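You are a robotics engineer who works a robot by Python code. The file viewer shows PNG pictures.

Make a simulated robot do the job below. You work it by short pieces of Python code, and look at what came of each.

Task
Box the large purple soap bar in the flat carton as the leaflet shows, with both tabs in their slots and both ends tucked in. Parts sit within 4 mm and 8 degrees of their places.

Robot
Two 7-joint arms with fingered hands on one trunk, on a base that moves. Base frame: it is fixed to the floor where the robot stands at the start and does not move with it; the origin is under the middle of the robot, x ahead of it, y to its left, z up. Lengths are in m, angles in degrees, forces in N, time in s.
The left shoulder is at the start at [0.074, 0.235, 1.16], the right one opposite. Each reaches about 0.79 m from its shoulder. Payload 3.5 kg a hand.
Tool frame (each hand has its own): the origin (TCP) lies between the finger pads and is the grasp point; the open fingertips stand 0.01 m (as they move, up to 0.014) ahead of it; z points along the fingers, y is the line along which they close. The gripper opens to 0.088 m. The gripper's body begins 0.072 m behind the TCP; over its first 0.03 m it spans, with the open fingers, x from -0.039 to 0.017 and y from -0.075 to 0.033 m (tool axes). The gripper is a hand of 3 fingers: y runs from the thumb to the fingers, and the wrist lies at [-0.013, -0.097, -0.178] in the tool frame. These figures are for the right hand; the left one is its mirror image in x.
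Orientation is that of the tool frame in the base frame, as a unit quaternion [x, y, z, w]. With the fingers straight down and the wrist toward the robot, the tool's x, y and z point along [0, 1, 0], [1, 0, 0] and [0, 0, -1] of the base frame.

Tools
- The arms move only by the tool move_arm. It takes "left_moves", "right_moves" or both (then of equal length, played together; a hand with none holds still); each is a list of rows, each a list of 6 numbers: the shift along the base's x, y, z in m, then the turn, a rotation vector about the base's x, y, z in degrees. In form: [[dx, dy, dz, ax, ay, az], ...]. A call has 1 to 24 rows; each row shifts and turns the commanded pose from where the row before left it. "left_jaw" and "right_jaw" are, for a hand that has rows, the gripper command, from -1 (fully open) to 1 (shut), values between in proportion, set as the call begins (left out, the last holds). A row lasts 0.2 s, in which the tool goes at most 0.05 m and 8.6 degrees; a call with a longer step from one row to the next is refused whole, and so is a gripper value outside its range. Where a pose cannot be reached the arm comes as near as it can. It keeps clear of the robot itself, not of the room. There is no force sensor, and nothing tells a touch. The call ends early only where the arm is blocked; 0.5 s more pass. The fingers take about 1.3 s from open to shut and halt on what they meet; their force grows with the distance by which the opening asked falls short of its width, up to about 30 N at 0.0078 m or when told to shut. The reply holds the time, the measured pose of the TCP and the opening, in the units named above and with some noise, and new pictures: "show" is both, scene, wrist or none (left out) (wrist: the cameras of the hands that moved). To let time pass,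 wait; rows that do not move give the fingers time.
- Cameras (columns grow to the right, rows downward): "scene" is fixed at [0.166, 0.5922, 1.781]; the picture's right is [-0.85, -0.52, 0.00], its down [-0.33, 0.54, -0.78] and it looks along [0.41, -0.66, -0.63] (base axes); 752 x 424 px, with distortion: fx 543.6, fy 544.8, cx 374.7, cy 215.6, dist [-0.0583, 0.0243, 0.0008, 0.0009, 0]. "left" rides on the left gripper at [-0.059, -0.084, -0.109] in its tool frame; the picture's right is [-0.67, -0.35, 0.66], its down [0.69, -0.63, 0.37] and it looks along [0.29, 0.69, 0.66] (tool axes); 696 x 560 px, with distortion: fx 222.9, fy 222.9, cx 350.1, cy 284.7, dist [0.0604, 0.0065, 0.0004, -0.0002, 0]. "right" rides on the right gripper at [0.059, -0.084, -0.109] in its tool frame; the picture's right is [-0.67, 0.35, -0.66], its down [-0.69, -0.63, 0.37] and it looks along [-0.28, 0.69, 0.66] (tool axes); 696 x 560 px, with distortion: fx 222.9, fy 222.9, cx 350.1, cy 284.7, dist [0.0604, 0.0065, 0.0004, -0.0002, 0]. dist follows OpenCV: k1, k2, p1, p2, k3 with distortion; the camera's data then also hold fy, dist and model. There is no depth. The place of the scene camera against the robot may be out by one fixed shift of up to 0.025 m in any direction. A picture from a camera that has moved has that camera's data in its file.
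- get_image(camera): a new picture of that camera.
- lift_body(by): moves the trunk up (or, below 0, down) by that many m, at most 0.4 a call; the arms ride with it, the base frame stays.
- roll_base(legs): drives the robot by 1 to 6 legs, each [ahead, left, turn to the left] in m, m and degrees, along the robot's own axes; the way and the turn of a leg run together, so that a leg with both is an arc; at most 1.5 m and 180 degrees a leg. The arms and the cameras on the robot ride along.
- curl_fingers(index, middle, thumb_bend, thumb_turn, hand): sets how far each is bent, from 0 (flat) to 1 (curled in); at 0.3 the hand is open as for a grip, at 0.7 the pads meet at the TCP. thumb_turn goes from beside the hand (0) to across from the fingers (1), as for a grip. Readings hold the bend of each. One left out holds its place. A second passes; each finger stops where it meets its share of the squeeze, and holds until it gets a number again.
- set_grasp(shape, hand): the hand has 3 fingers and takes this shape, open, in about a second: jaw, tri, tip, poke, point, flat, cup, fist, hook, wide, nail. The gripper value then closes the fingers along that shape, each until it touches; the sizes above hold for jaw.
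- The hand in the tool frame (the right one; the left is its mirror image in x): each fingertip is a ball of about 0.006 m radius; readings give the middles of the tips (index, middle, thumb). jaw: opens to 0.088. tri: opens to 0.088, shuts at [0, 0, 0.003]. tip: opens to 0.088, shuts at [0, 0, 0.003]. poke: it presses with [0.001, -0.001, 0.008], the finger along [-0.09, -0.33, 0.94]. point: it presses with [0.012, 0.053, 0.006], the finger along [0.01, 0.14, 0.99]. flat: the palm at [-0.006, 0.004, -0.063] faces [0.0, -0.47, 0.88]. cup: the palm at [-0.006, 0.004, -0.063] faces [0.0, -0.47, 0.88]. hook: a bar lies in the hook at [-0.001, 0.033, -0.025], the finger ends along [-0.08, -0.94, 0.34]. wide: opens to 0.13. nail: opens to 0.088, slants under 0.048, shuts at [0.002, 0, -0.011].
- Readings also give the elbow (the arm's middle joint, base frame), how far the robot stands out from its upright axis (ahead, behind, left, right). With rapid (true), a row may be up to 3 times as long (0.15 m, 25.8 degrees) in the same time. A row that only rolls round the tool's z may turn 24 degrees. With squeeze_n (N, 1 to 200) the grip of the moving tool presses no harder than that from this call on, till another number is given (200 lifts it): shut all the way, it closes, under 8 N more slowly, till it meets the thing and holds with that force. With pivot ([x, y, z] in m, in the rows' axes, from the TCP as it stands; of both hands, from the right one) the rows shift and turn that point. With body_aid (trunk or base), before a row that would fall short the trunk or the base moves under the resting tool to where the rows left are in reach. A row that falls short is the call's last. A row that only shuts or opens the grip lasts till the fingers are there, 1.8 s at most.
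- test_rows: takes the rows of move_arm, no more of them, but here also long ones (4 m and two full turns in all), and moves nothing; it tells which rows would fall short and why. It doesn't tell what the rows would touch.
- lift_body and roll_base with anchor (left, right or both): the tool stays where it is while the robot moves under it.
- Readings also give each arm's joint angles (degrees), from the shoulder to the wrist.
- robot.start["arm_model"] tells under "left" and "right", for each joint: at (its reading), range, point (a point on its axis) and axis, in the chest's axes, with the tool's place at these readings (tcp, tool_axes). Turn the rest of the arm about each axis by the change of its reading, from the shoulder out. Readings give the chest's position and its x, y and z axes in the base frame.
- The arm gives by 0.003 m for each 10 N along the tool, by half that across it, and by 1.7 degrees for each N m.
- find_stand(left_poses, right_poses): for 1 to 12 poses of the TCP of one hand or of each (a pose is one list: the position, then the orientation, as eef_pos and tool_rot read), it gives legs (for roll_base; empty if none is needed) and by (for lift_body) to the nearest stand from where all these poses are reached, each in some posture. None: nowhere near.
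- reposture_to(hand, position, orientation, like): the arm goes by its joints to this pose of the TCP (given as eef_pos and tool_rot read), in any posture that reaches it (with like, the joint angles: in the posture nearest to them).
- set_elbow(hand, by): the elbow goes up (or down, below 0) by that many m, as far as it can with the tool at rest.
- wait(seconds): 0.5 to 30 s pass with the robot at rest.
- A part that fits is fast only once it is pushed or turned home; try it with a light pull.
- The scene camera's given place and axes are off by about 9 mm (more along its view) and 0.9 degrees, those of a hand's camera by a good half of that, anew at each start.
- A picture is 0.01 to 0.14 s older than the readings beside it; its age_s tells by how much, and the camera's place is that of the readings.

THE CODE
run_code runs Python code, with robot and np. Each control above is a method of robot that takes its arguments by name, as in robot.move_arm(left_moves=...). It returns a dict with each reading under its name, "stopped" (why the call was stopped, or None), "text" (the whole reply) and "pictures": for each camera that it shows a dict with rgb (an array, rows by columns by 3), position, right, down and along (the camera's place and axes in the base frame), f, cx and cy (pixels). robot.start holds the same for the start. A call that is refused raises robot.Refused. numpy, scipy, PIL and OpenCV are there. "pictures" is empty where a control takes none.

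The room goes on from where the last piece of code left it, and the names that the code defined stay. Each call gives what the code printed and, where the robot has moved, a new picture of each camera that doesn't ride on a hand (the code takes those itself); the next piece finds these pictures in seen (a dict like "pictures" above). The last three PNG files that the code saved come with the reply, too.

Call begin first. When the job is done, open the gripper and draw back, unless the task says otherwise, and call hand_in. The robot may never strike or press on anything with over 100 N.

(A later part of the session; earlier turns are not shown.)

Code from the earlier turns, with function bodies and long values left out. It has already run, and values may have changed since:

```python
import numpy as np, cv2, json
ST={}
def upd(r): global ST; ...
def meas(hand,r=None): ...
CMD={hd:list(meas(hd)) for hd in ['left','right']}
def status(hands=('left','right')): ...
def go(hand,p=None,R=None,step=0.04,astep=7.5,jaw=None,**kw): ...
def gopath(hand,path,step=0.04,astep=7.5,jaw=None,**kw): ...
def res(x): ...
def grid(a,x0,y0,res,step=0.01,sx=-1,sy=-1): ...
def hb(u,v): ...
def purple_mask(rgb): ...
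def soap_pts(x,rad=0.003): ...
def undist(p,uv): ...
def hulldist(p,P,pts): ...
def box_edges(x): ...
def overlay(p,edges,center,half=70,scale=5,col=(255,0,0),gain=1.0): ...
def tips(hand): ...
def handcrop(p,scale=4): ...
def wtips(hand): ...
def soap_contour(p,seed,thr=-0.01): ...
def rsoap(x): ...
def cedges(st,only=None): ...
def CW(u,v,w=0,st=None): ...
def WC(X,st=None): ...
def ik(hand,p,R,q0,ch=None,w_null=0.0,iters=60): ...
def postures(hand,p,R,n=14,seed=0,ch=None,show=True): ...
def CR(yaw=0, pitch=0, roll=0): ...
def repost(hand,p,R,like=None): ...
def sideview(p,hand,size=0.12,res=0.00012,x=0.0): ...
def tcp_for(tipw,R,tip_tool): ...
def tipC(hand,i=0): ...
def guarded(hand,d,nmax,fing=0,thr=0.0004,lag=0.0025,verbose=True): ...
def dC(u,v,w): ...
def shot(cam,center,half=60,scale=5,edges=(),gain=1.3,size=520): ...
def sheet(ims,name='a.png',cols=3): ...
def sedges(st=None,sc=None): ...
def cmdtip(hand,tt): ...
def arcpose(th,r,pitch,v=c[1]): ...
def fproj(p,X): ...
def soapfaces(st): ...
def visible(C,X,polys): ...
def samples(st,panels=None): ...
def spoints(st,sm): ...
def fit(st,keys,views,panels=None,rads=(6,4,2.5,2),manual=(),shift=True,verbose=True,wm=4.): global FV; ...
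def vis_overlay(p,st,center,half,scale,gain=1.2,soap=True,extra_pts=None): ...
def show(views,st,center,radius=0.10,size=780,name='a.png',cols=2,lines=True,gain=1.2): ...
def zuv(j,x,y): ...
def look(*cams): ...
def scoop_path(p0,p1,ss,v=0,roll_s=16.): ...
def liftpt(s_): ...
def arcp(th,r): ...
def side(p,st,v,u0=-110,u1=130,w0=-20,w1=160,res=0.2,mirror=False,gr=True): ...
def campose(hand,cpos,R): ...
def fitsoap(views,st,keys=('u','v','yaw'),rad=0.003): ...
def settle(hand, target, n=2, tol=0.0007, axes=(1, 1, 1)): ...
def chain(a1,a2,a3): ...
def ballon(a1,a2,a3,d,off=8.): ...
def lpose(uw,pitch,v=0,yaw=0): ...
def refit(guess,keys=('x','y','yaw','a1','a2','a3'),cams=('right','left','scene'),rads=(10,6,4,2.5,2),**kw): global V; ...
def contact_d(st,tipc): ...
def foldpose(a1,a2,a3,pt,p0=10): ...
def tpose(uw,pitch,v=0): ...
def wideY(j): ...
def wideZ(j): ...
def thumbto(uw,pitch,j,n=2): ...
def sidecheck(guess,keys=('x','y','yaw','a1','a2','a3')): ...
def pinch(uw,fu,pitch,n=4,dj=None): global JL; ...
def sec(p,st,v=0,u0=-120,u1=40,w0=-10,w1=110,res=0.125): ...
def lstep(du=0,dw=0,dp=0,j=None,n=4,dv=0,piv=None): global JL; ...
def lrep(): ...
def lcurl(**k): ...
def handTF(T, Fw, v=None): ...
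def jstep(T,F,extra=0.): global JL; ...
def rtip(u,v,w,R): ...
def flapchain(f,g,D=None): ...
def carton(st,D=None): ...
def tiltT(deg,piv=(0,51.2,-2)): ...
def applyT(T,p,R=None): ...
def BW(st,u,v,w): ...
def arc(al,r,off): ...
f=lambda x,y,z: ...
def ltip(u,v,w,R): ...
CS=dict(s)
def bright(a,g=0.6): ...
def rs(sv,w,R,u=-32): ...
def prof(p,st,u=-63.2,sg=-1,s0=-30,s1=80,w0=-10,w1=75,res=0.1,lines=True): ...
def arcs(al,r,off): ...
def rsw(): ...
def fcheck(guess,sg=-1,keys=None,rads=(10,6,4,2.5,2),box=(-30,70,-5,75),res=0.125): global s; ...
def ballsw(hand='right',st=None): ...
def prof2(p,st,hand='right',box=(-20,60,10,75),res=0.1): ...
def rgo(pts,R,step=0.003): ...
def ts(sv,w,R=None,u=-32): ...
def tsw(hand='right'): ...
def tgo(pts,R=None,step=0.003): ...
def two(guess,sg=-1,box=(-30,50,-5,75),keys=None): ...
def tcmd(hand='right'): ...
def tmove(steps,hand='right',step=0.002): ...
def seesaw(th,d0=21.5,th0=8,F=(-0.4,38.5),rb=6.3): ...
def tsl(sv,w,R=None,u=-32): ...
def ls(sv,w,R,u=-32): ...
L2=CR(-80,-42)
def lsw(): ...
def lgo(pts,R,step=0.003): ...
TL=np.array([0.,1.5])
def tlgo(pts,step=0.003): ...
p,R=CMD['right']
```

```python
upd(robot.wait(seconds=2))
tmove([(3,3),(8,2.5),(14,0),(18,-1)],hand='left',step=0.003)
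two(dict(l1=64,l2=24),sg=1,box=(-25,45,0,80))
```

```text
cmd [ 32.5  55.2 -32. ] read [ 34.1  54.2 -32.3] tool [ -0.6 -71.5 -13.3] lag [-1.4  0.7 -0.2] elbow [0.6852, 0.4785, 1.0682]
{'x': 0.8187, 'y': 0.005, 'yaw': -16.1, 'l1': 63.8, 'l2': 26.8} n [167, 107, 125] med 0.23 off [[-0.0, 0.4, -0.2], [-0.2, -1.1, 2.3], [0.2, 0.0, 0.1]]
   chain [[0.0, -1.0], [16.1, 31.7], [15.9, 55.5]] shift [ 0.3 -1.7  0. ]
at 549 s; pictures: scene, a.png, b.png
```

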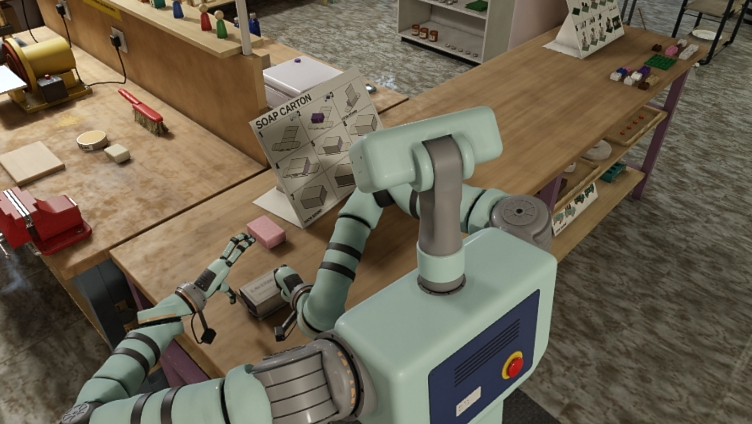

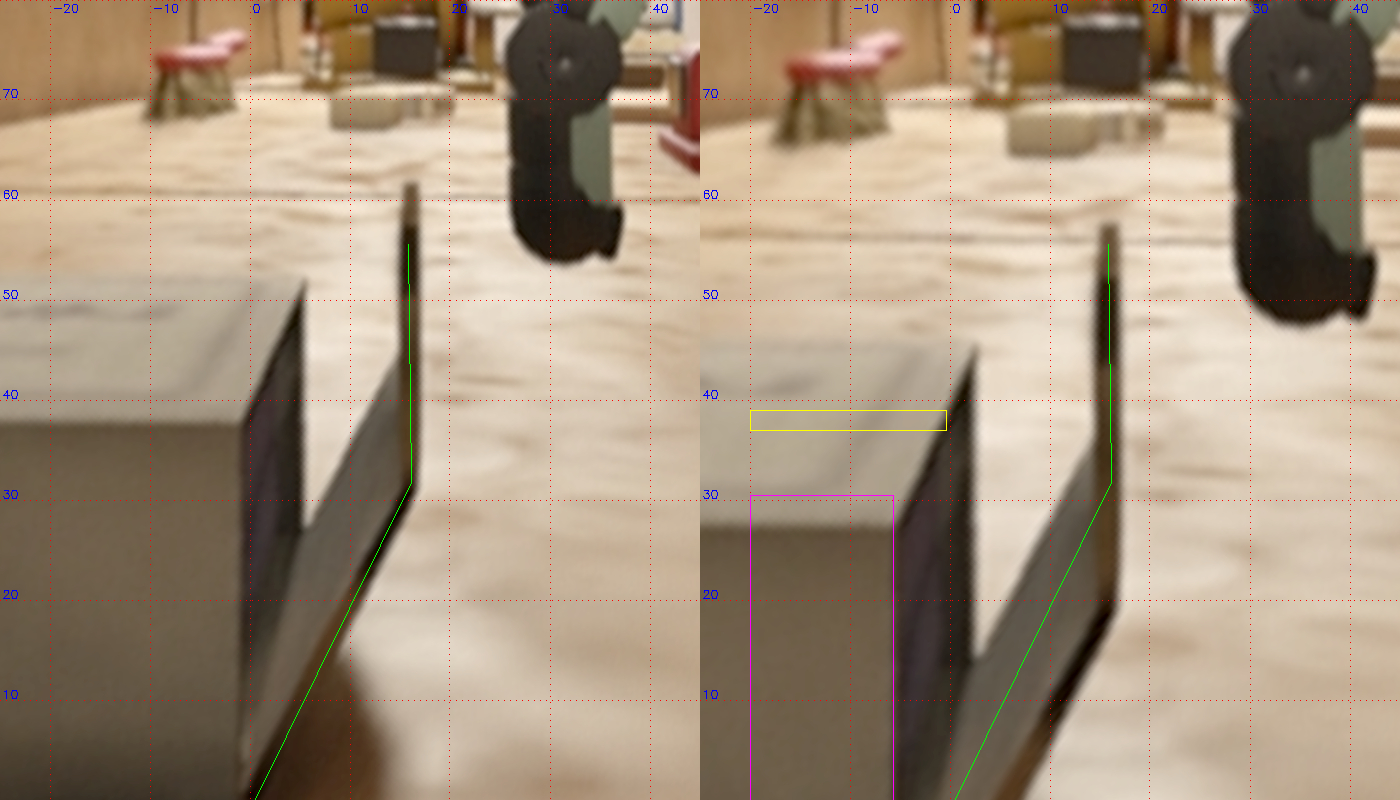

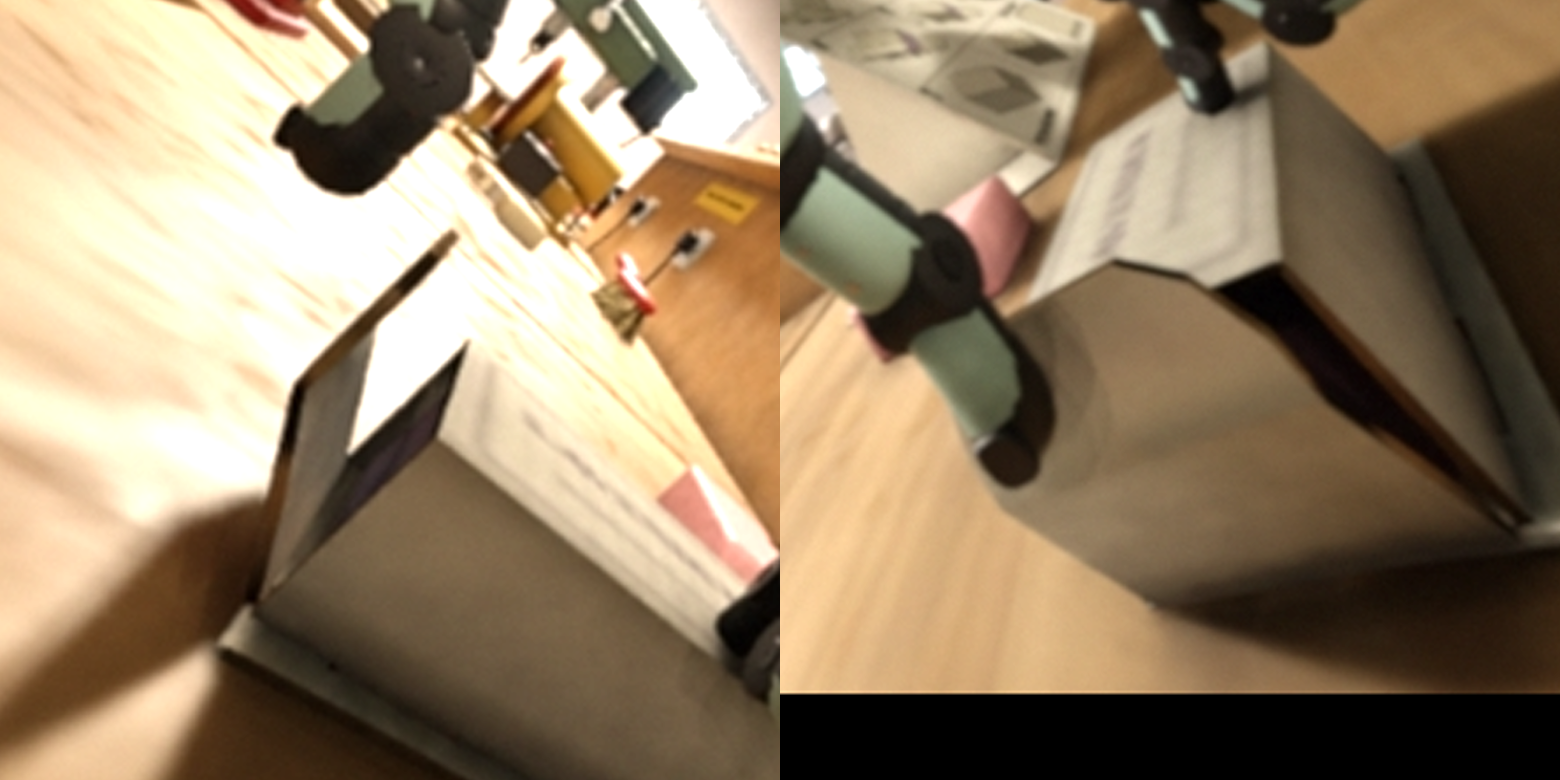

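```python
tmove([(0,13.5),(-16.5,0),(0,-3)],hand='left',step=0.005)
two(dict(l1=64,l2=27),sg=1,box=(-25,45,0,80))
```

```text
cmd [ 16.   65.7 -32. ] read [ 17.3  64.6 -32.9] tool [ -0.6 -71.5 -13.3] lag [-0.9  1.  -0.1] elbow [0.6937, 0.4724, 1.0681]
{'x': 0.8184, 'y': 0.0051, 'yaw': -16.2, 'l1': 64.0, 'l2': 26.6} n [177, 90, 151] med 0.23 off [[0.1, 0.1, -0.3], [-0.3, -0.2, 3.5], [0.2, 0.1, 0.1]]
   chain [[0.0, -1.0], [16.0, 31.8], [15.8, 55.6]] shift [ 0.  -1.7  0. ]
at 551 s; pictures: scene, a.png, b.png
```

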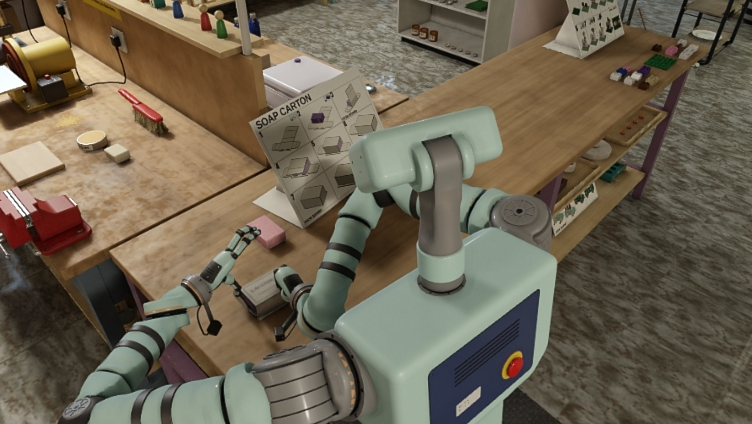

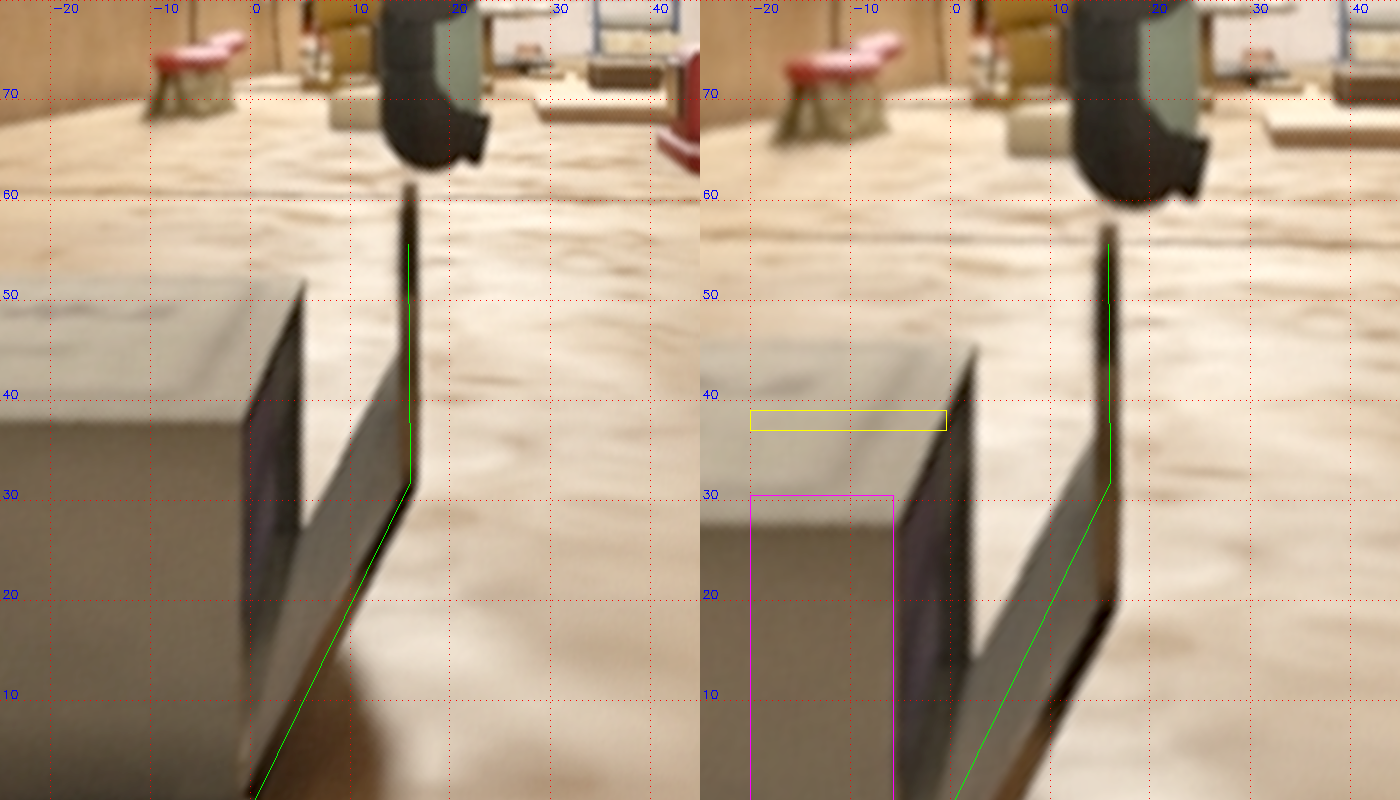

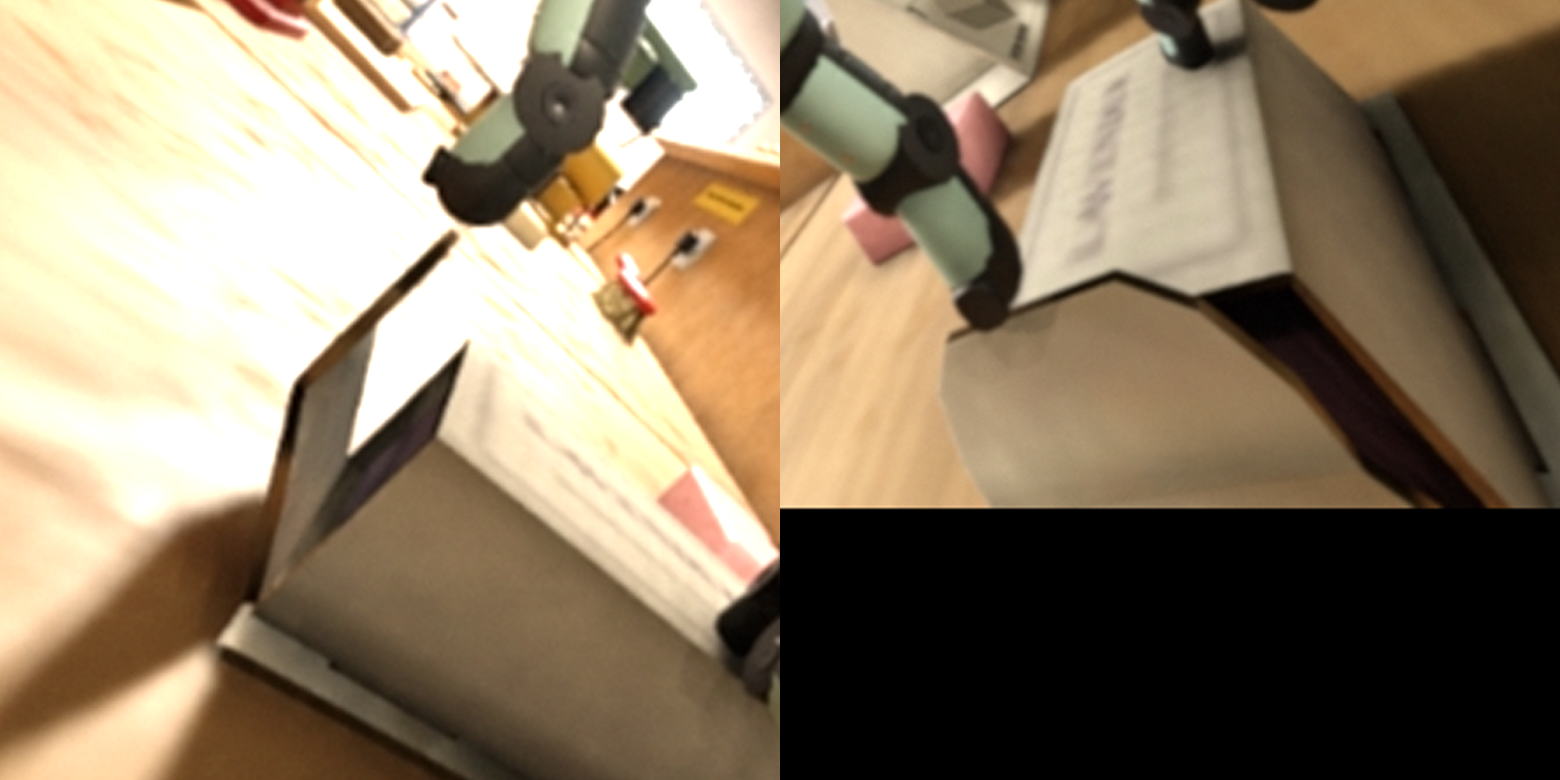

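```python
tmove([(-0.5,-3.5),(-5,-4)],hand='left',step=0.0015)
two(dict(l1=62,l2=46),sg=1,box=(-25,45,0,80))
tmove([(-4,-5.5),(-1.5,-5.5)],hand='left',step=0.002)
two(dict(l1=50,l2=92),sg=1,box=(-25,45,0,80))
```

```text
cmd [ 10.5  58.2 -32. ] read [ 11.9  58.5 -32.2] tool [  0.6 -70.8 -13.6] lag [-0.3  1.4 -0.5] elbow [0.6931, 0.4671, 1.061]
{'x': 0.8183, 'y': 0.0047, 'yaw': -16.4, 'l1': 57.8, 'l2': 68.5} n [166, 75, 166] med 0.24 off [[0.1, -0.4, -0.3], [-0.7, 0.1, 3.9], [0.3, 0.2, 0.0]]
   chain [[0.0, -1.0], [19.5, 29.9], [5.4, 49.1]] shift [ 0.  -2.1  0. ]
cmd [  5.   47.2 -32. ] read [  7.2  45.5 -33.1] tool [  0.8 -71.  -13.2] lag [0.7 0.3 1.1] elbow [0.6948, 0.4609, 1.0558]
{'x': 0.8188, 'y': 0.0046, 'yaw': -16.5, 'l1': 51.9, 'l2': 81.1} n [124, 90, 187] med 0.25 off [[-0.1, 0.0, -0.1], [0.1, 0.7, 3.6], [0.1, -0.7, 0.3]]
   chain [[0.0, -1.0], [22.5, 27.7], [6.3, 45.1]] shift [ 0.6 -2.   0. ]
at 555 s; pictures: scene, a.png, b.png
```

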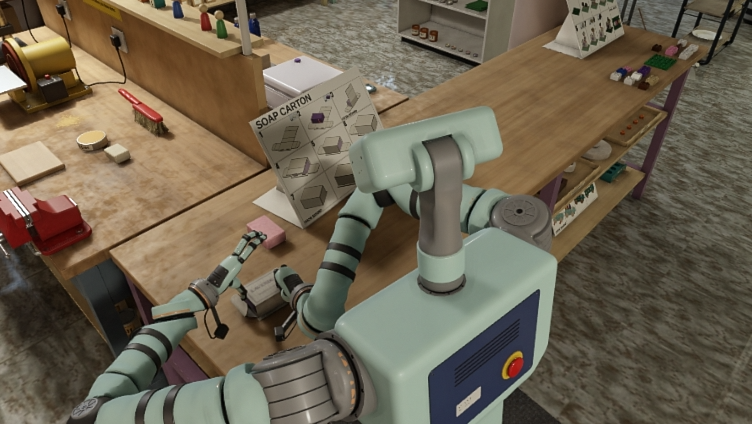

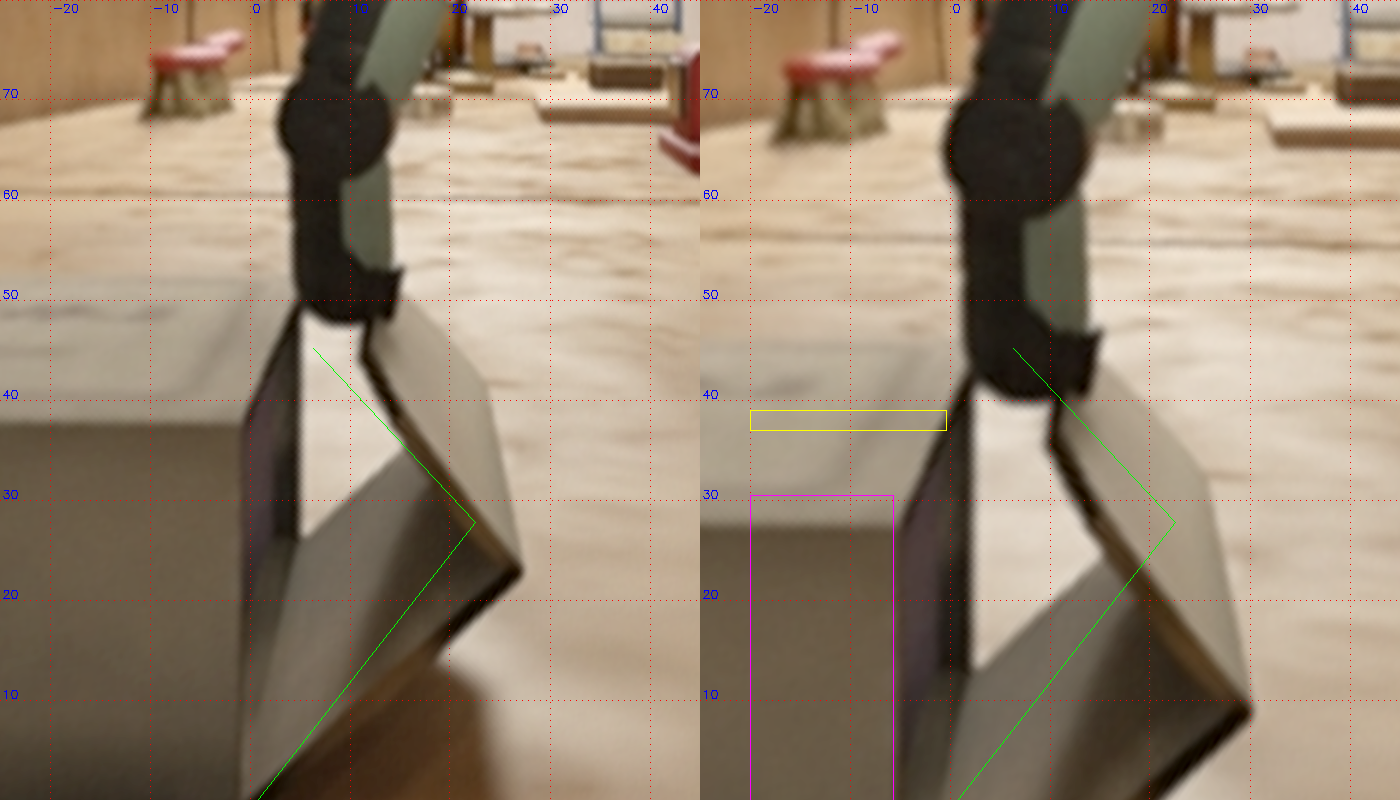

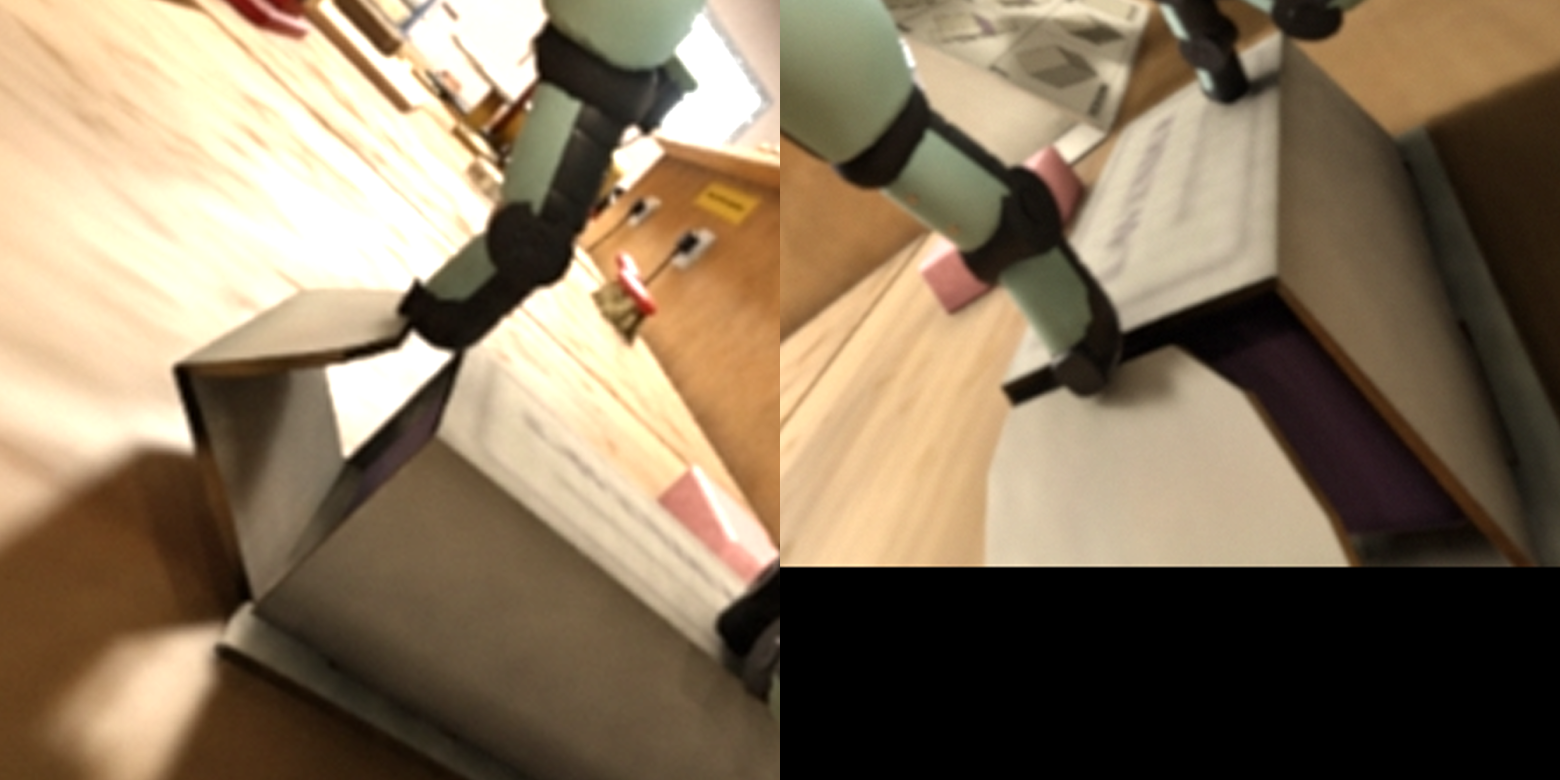

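```python
tmove([(0.7,-4),(0.3,-7)],hand='left',step=0.002)
two(dict(l1=34,l2=113),sg=1,box=(-25,45,-5,70))
```

```text
cmd [  6.   36.2 -32. ] read [  7.2  35.4 -32.3] tool [  0.6 -71.2 -12.4] lag [-0.1  0.6 -0.5] elbow [0.6901, 0.4625, 1.0475]
{'x': 0.8187, 'y': 0.0047, 'yaw': -16.4, 'l1': 29.9, 'l2': 116.5} n [149, 83, 219] med 0.23 off [[-0.1, 0.1, -0.1], [0.0, 0.3, 3.0], [0.1, -0.4, 0.4]]
   chain [[0.0, -1.0], [31.6, 17.2], [11.8, 30.4]] shift [ 0.4 -2.   0. ]
at 557 s; pictures: scene, a.png, b.png
```

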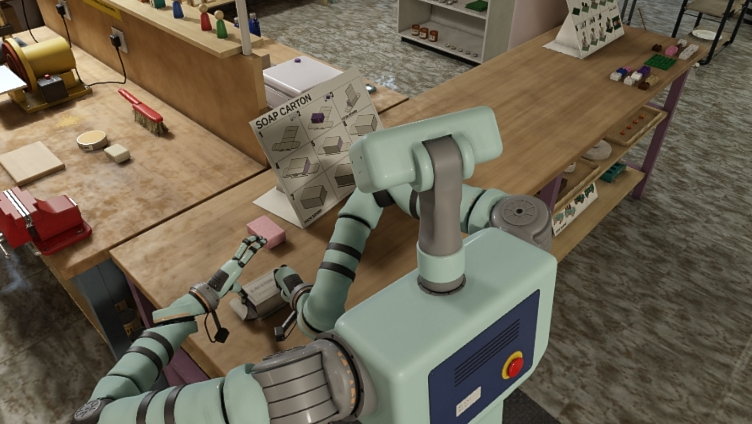

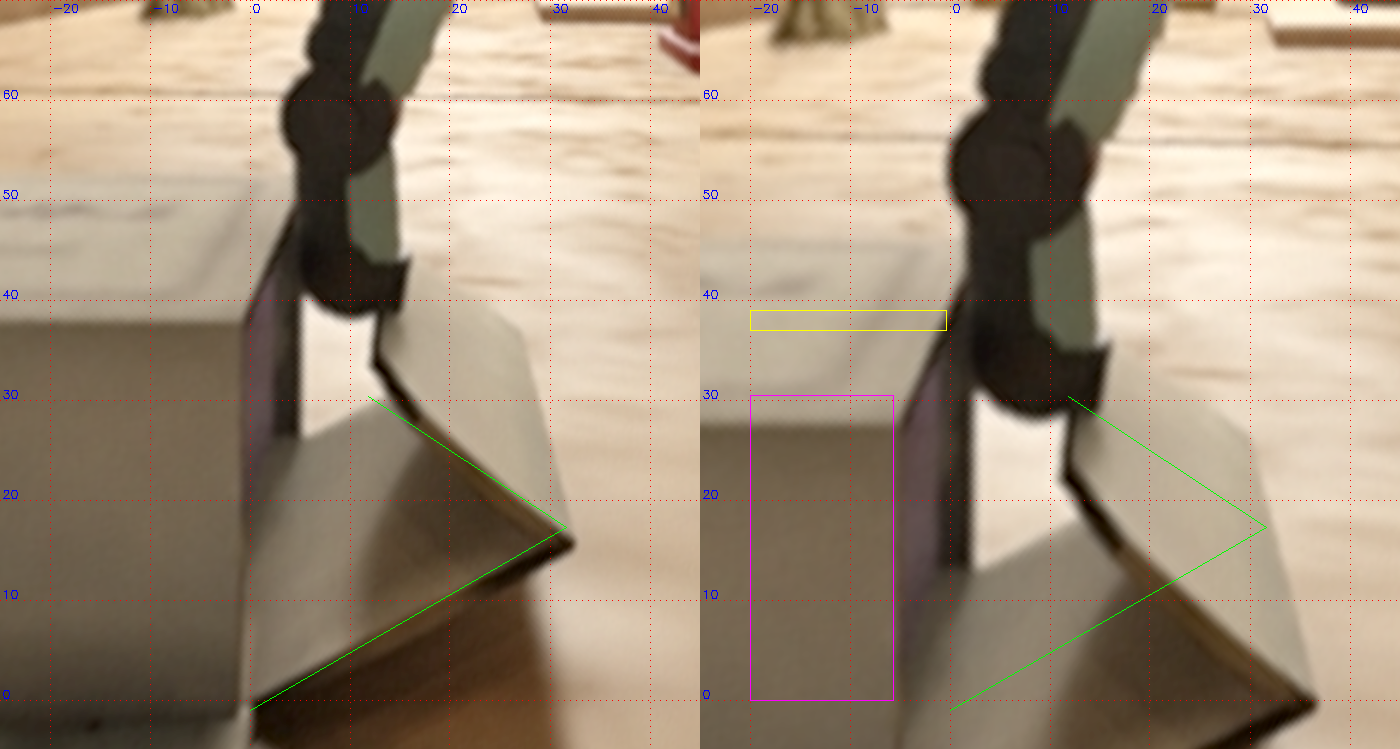

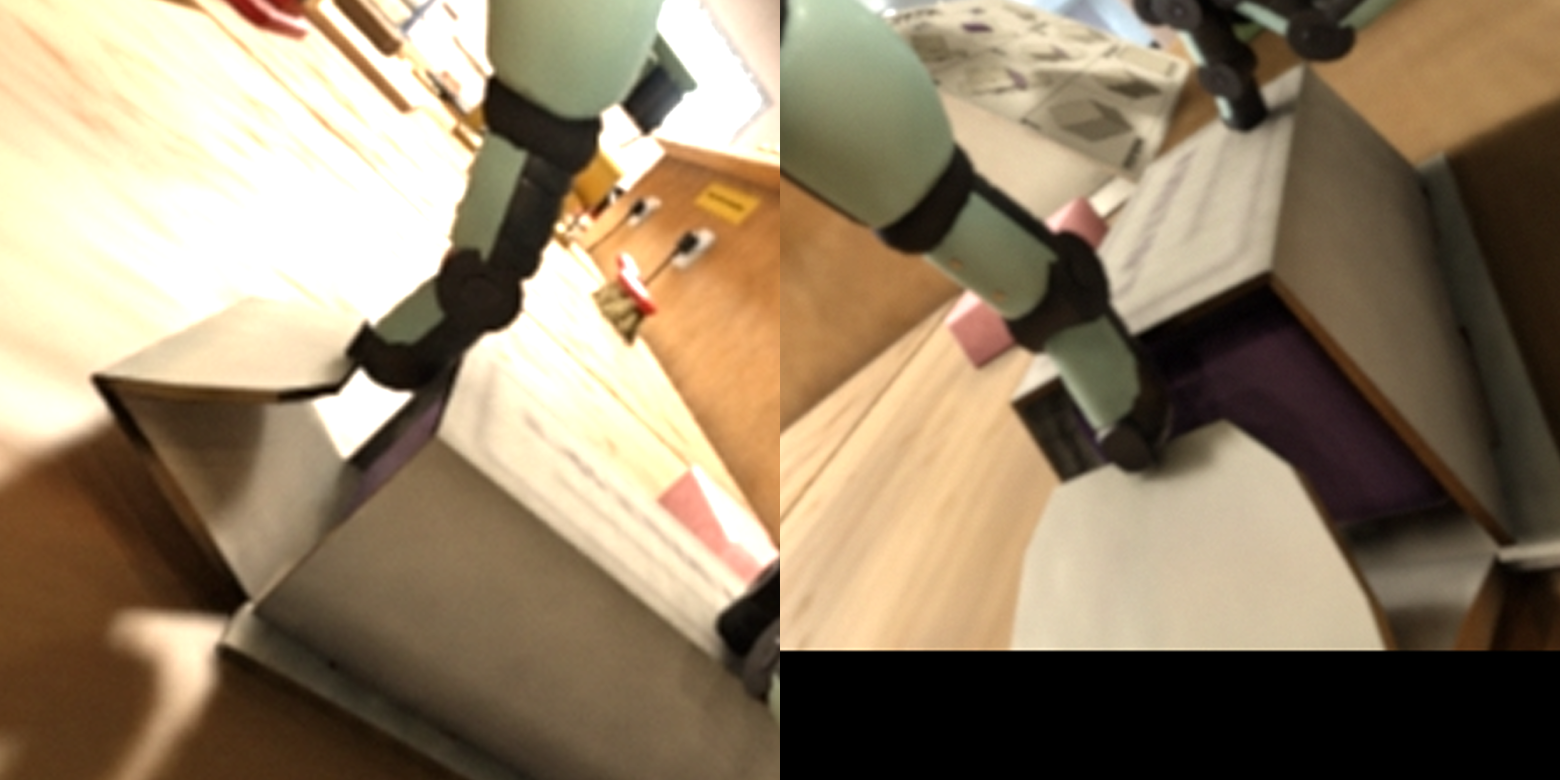

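```python
tmove([(0,-3.5)],hand='left',step=0.002)
upd(robot.wait(seconds=2))
tmove([(0,10),(0,8),(0,8)],hand='left',step=0.003)
two(dict(l1=47,l2=98),sg=1,box=(-25,45,-5,70))
```

```text
cmd [  6.   32.7 -32. ] read [  6.8  32.6 -33.2] tool [ -0.9 -71.1 -13. ] lag [-0.8  1.2 -0.8] elbow [0.6892, 0.4604, 1.0444]
cmd [  6.   58.7 -32. ] read [  6.2  56.6 -34.5] tool [ -0.7 -71.  -12.9] lag [0.7 1.5 1.1] elbow [0.6918, 0.4662, 1.0591]
{'x': 0.8188, 'y': 0.0049, 'yaw': -16.5, 'l1': 51.0, 'l2': 98.4} n [138, 90, 161] med 0.21 off [[0.0, 0.2, -0.2], [-0.3, -0.1, 4.0], [0.3, -0.0, 0.2]]
   chain [[0.0, -1.0], [23.0, 27.4], [2.5, 39.5]] shift [ 0.5 -1.7  0. ]
at 562 s; pictures: scene, a.png, b.png
```

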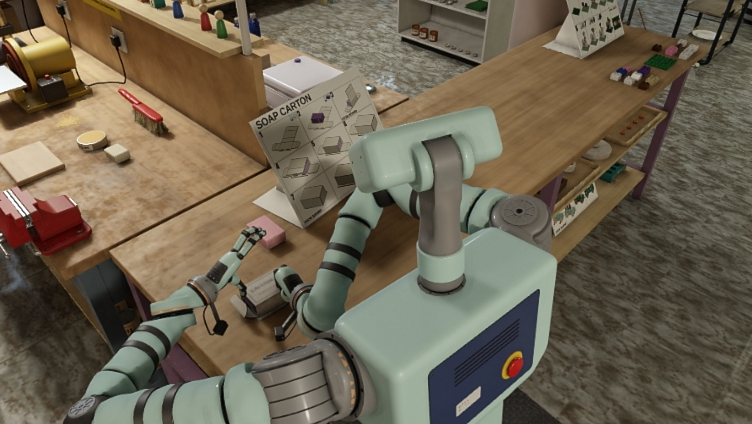

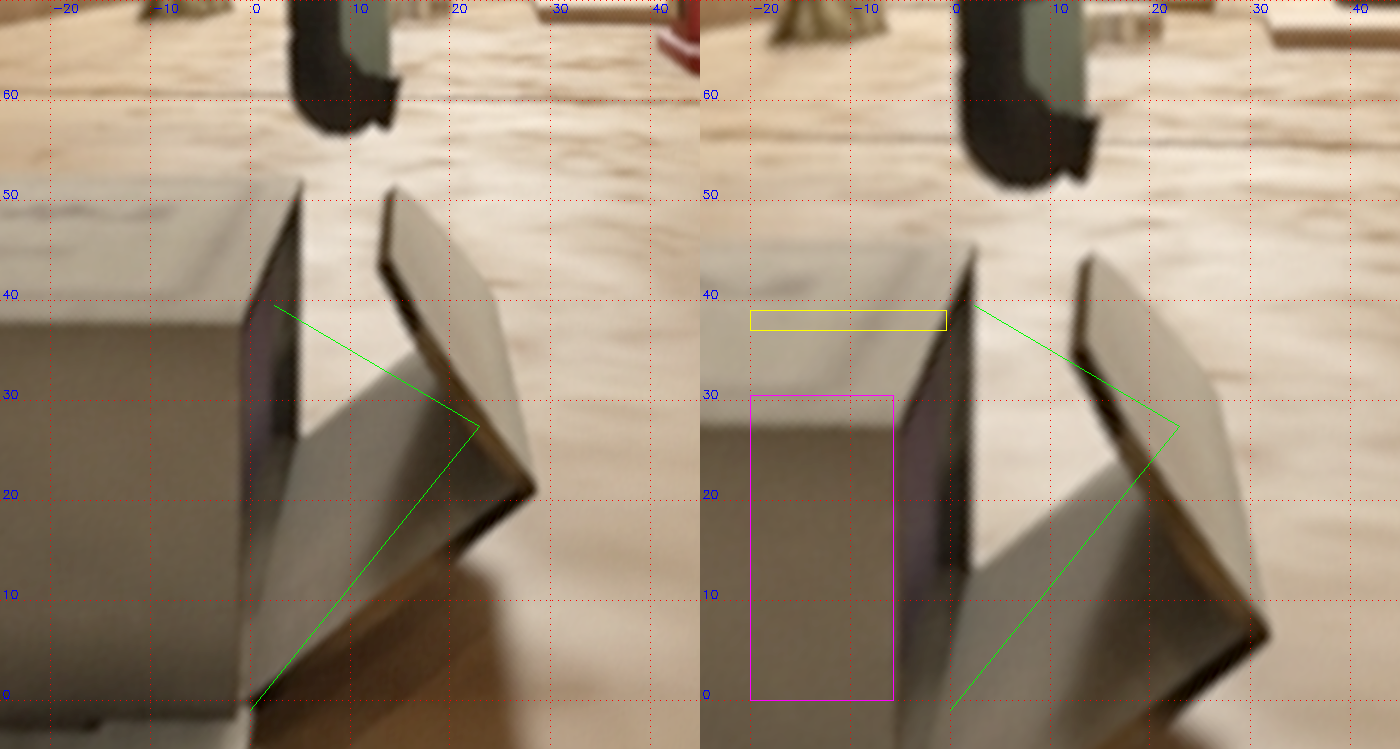

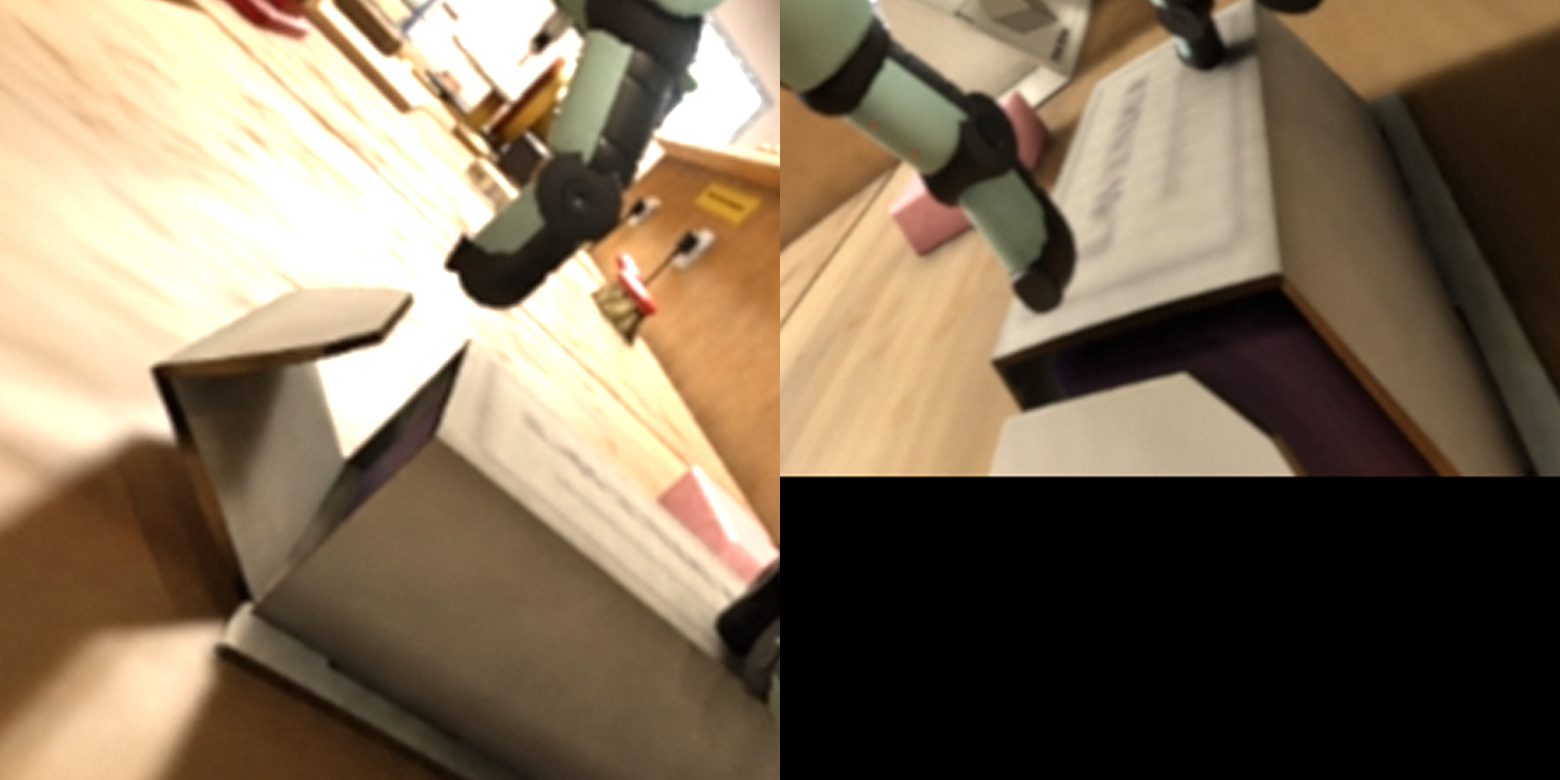

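```python
CS.update(x=0.8188,y=0.0049,yaw=-16.4);L4=CR(-80,-58)
tlgo([(42,57),(42,19.5)],step=0.008)
tlgo([(36.5,19.5),(30.7,25),(24.3,29.2)],step=0.002)
two(dict(l1=62,l2=91),sg=1,box=(-25,45,-5,70))
```

```text
cmd [ 42.  21. -32.] read [ 41.   18.3 -30.9] tool [ -0.7 -71.  -12.9] lag [-2.7  2.6  1.6] elbow [0.6857, 0.4703, 1.055]
cmd [ 24.3  30.7 -32. ] read [ 25.2  29.2 -32.1] tool [  0.6 -71.1 -12.7] lag [-0.2  0.9  0.2] elbow [0.6881, 0.4661, 1.0565]
{'x': 0.8178, 'y': 0.0032, 'yaw': -16.8, 'l1': 57.6, 'l2': 89.2} n [156, 104, 159] med 0.26 off [[-0.2, -1.5, -0.1], [0.3, 0.4, 2.7], [-0.0, -0.0, -0.0]]
   chain [[0.0, -1.0], [19.6, 29.8], [-0.4, 42.8]] shift [-0.5 -1.9  0. ]
at 567 s; pictures: scene, a.png, b.png
```

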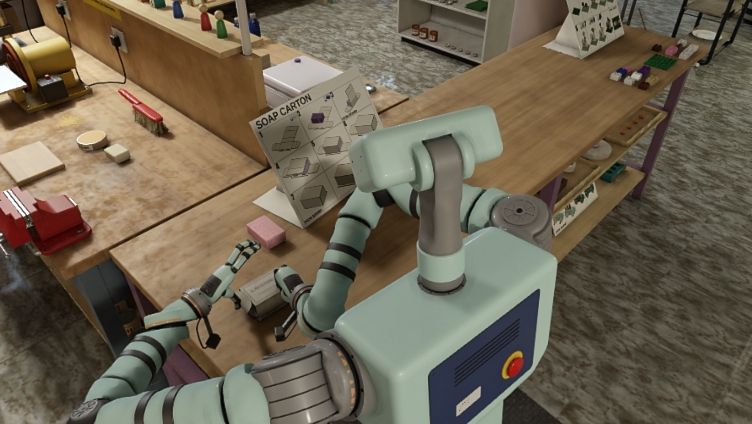

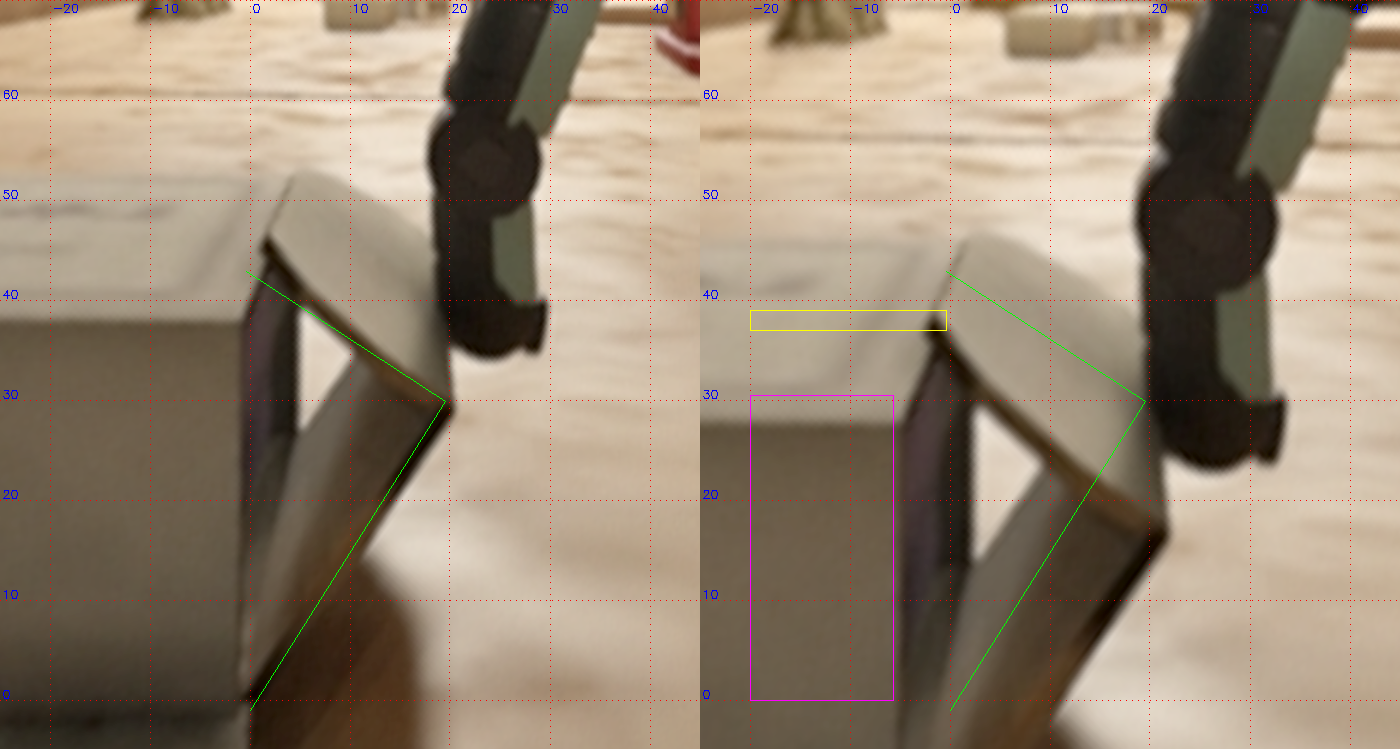

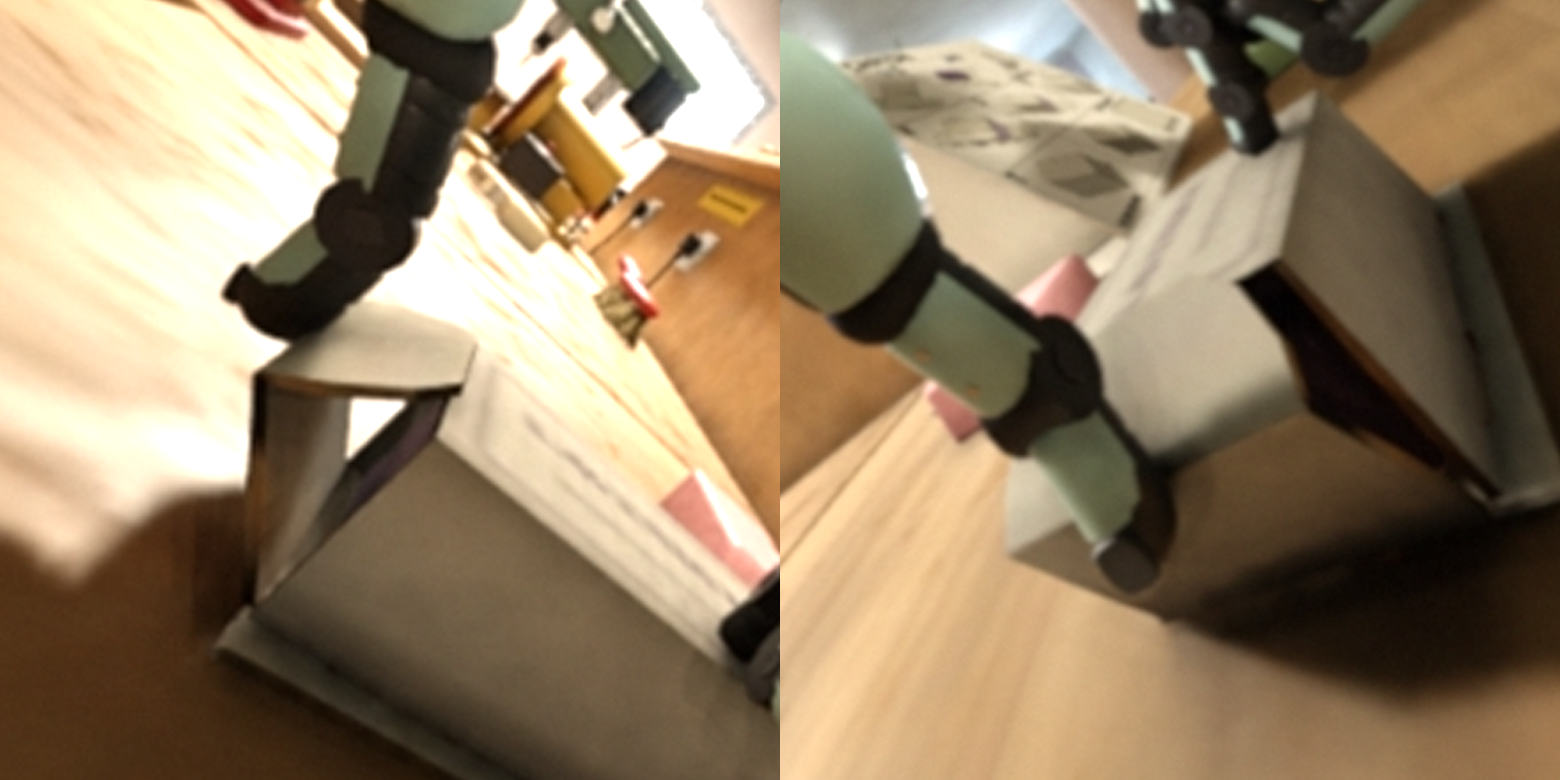

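```python
tmove([(-5,2.2),(-5.5,1.6)],hand='left',step=0.002)
two(dict(l1=74,l2=78),sg=1,box=(-25,45,-5,70));status()
```

```text
cmd [ 13.8  34.5 -32. ] read [ 14.9  34.1 -31.2] tool [  0.6 -71.1 -12.7] lag [-1.3  0.8 -0.7] elbow [0.6921, 0.4609, 1.0532]
{'x': 0.8185, 'y': 0.006, 'yaw': -17.4, 'l1': 80.4, 'l2': 66.8} n [141, 97, 169] med 0.28 off [[-3.7, 0.3, 0.7], [0.3, -0.1, 2.9], [-0.2, -0.2, -0.0]]
   chain [[0.0, -1.0], [6.1, 35.0], [-14.0, 47.9]] shift [-0.6  0.9  0. ]
left pos [0.8023 0.0287 0.9497] err mm [ 1.1 -1.1  0.7] rot err [0.3 0.4 0.4] w 0.1292 q [52.2, 62.0, -63.2, 97.1, 0.6, 43.6, 44.2]
right pos [0.7587 0.0028 0.9052] err mm [-0.3  2.1  2.8] rot err [-0.   0.3 -0.2] w 0.0001 q [96.6, 10.8, -104.1, 107.0, 137.7, 151.0, -111.9]
at 568 s; pictures: scene, a.png, b.png
```

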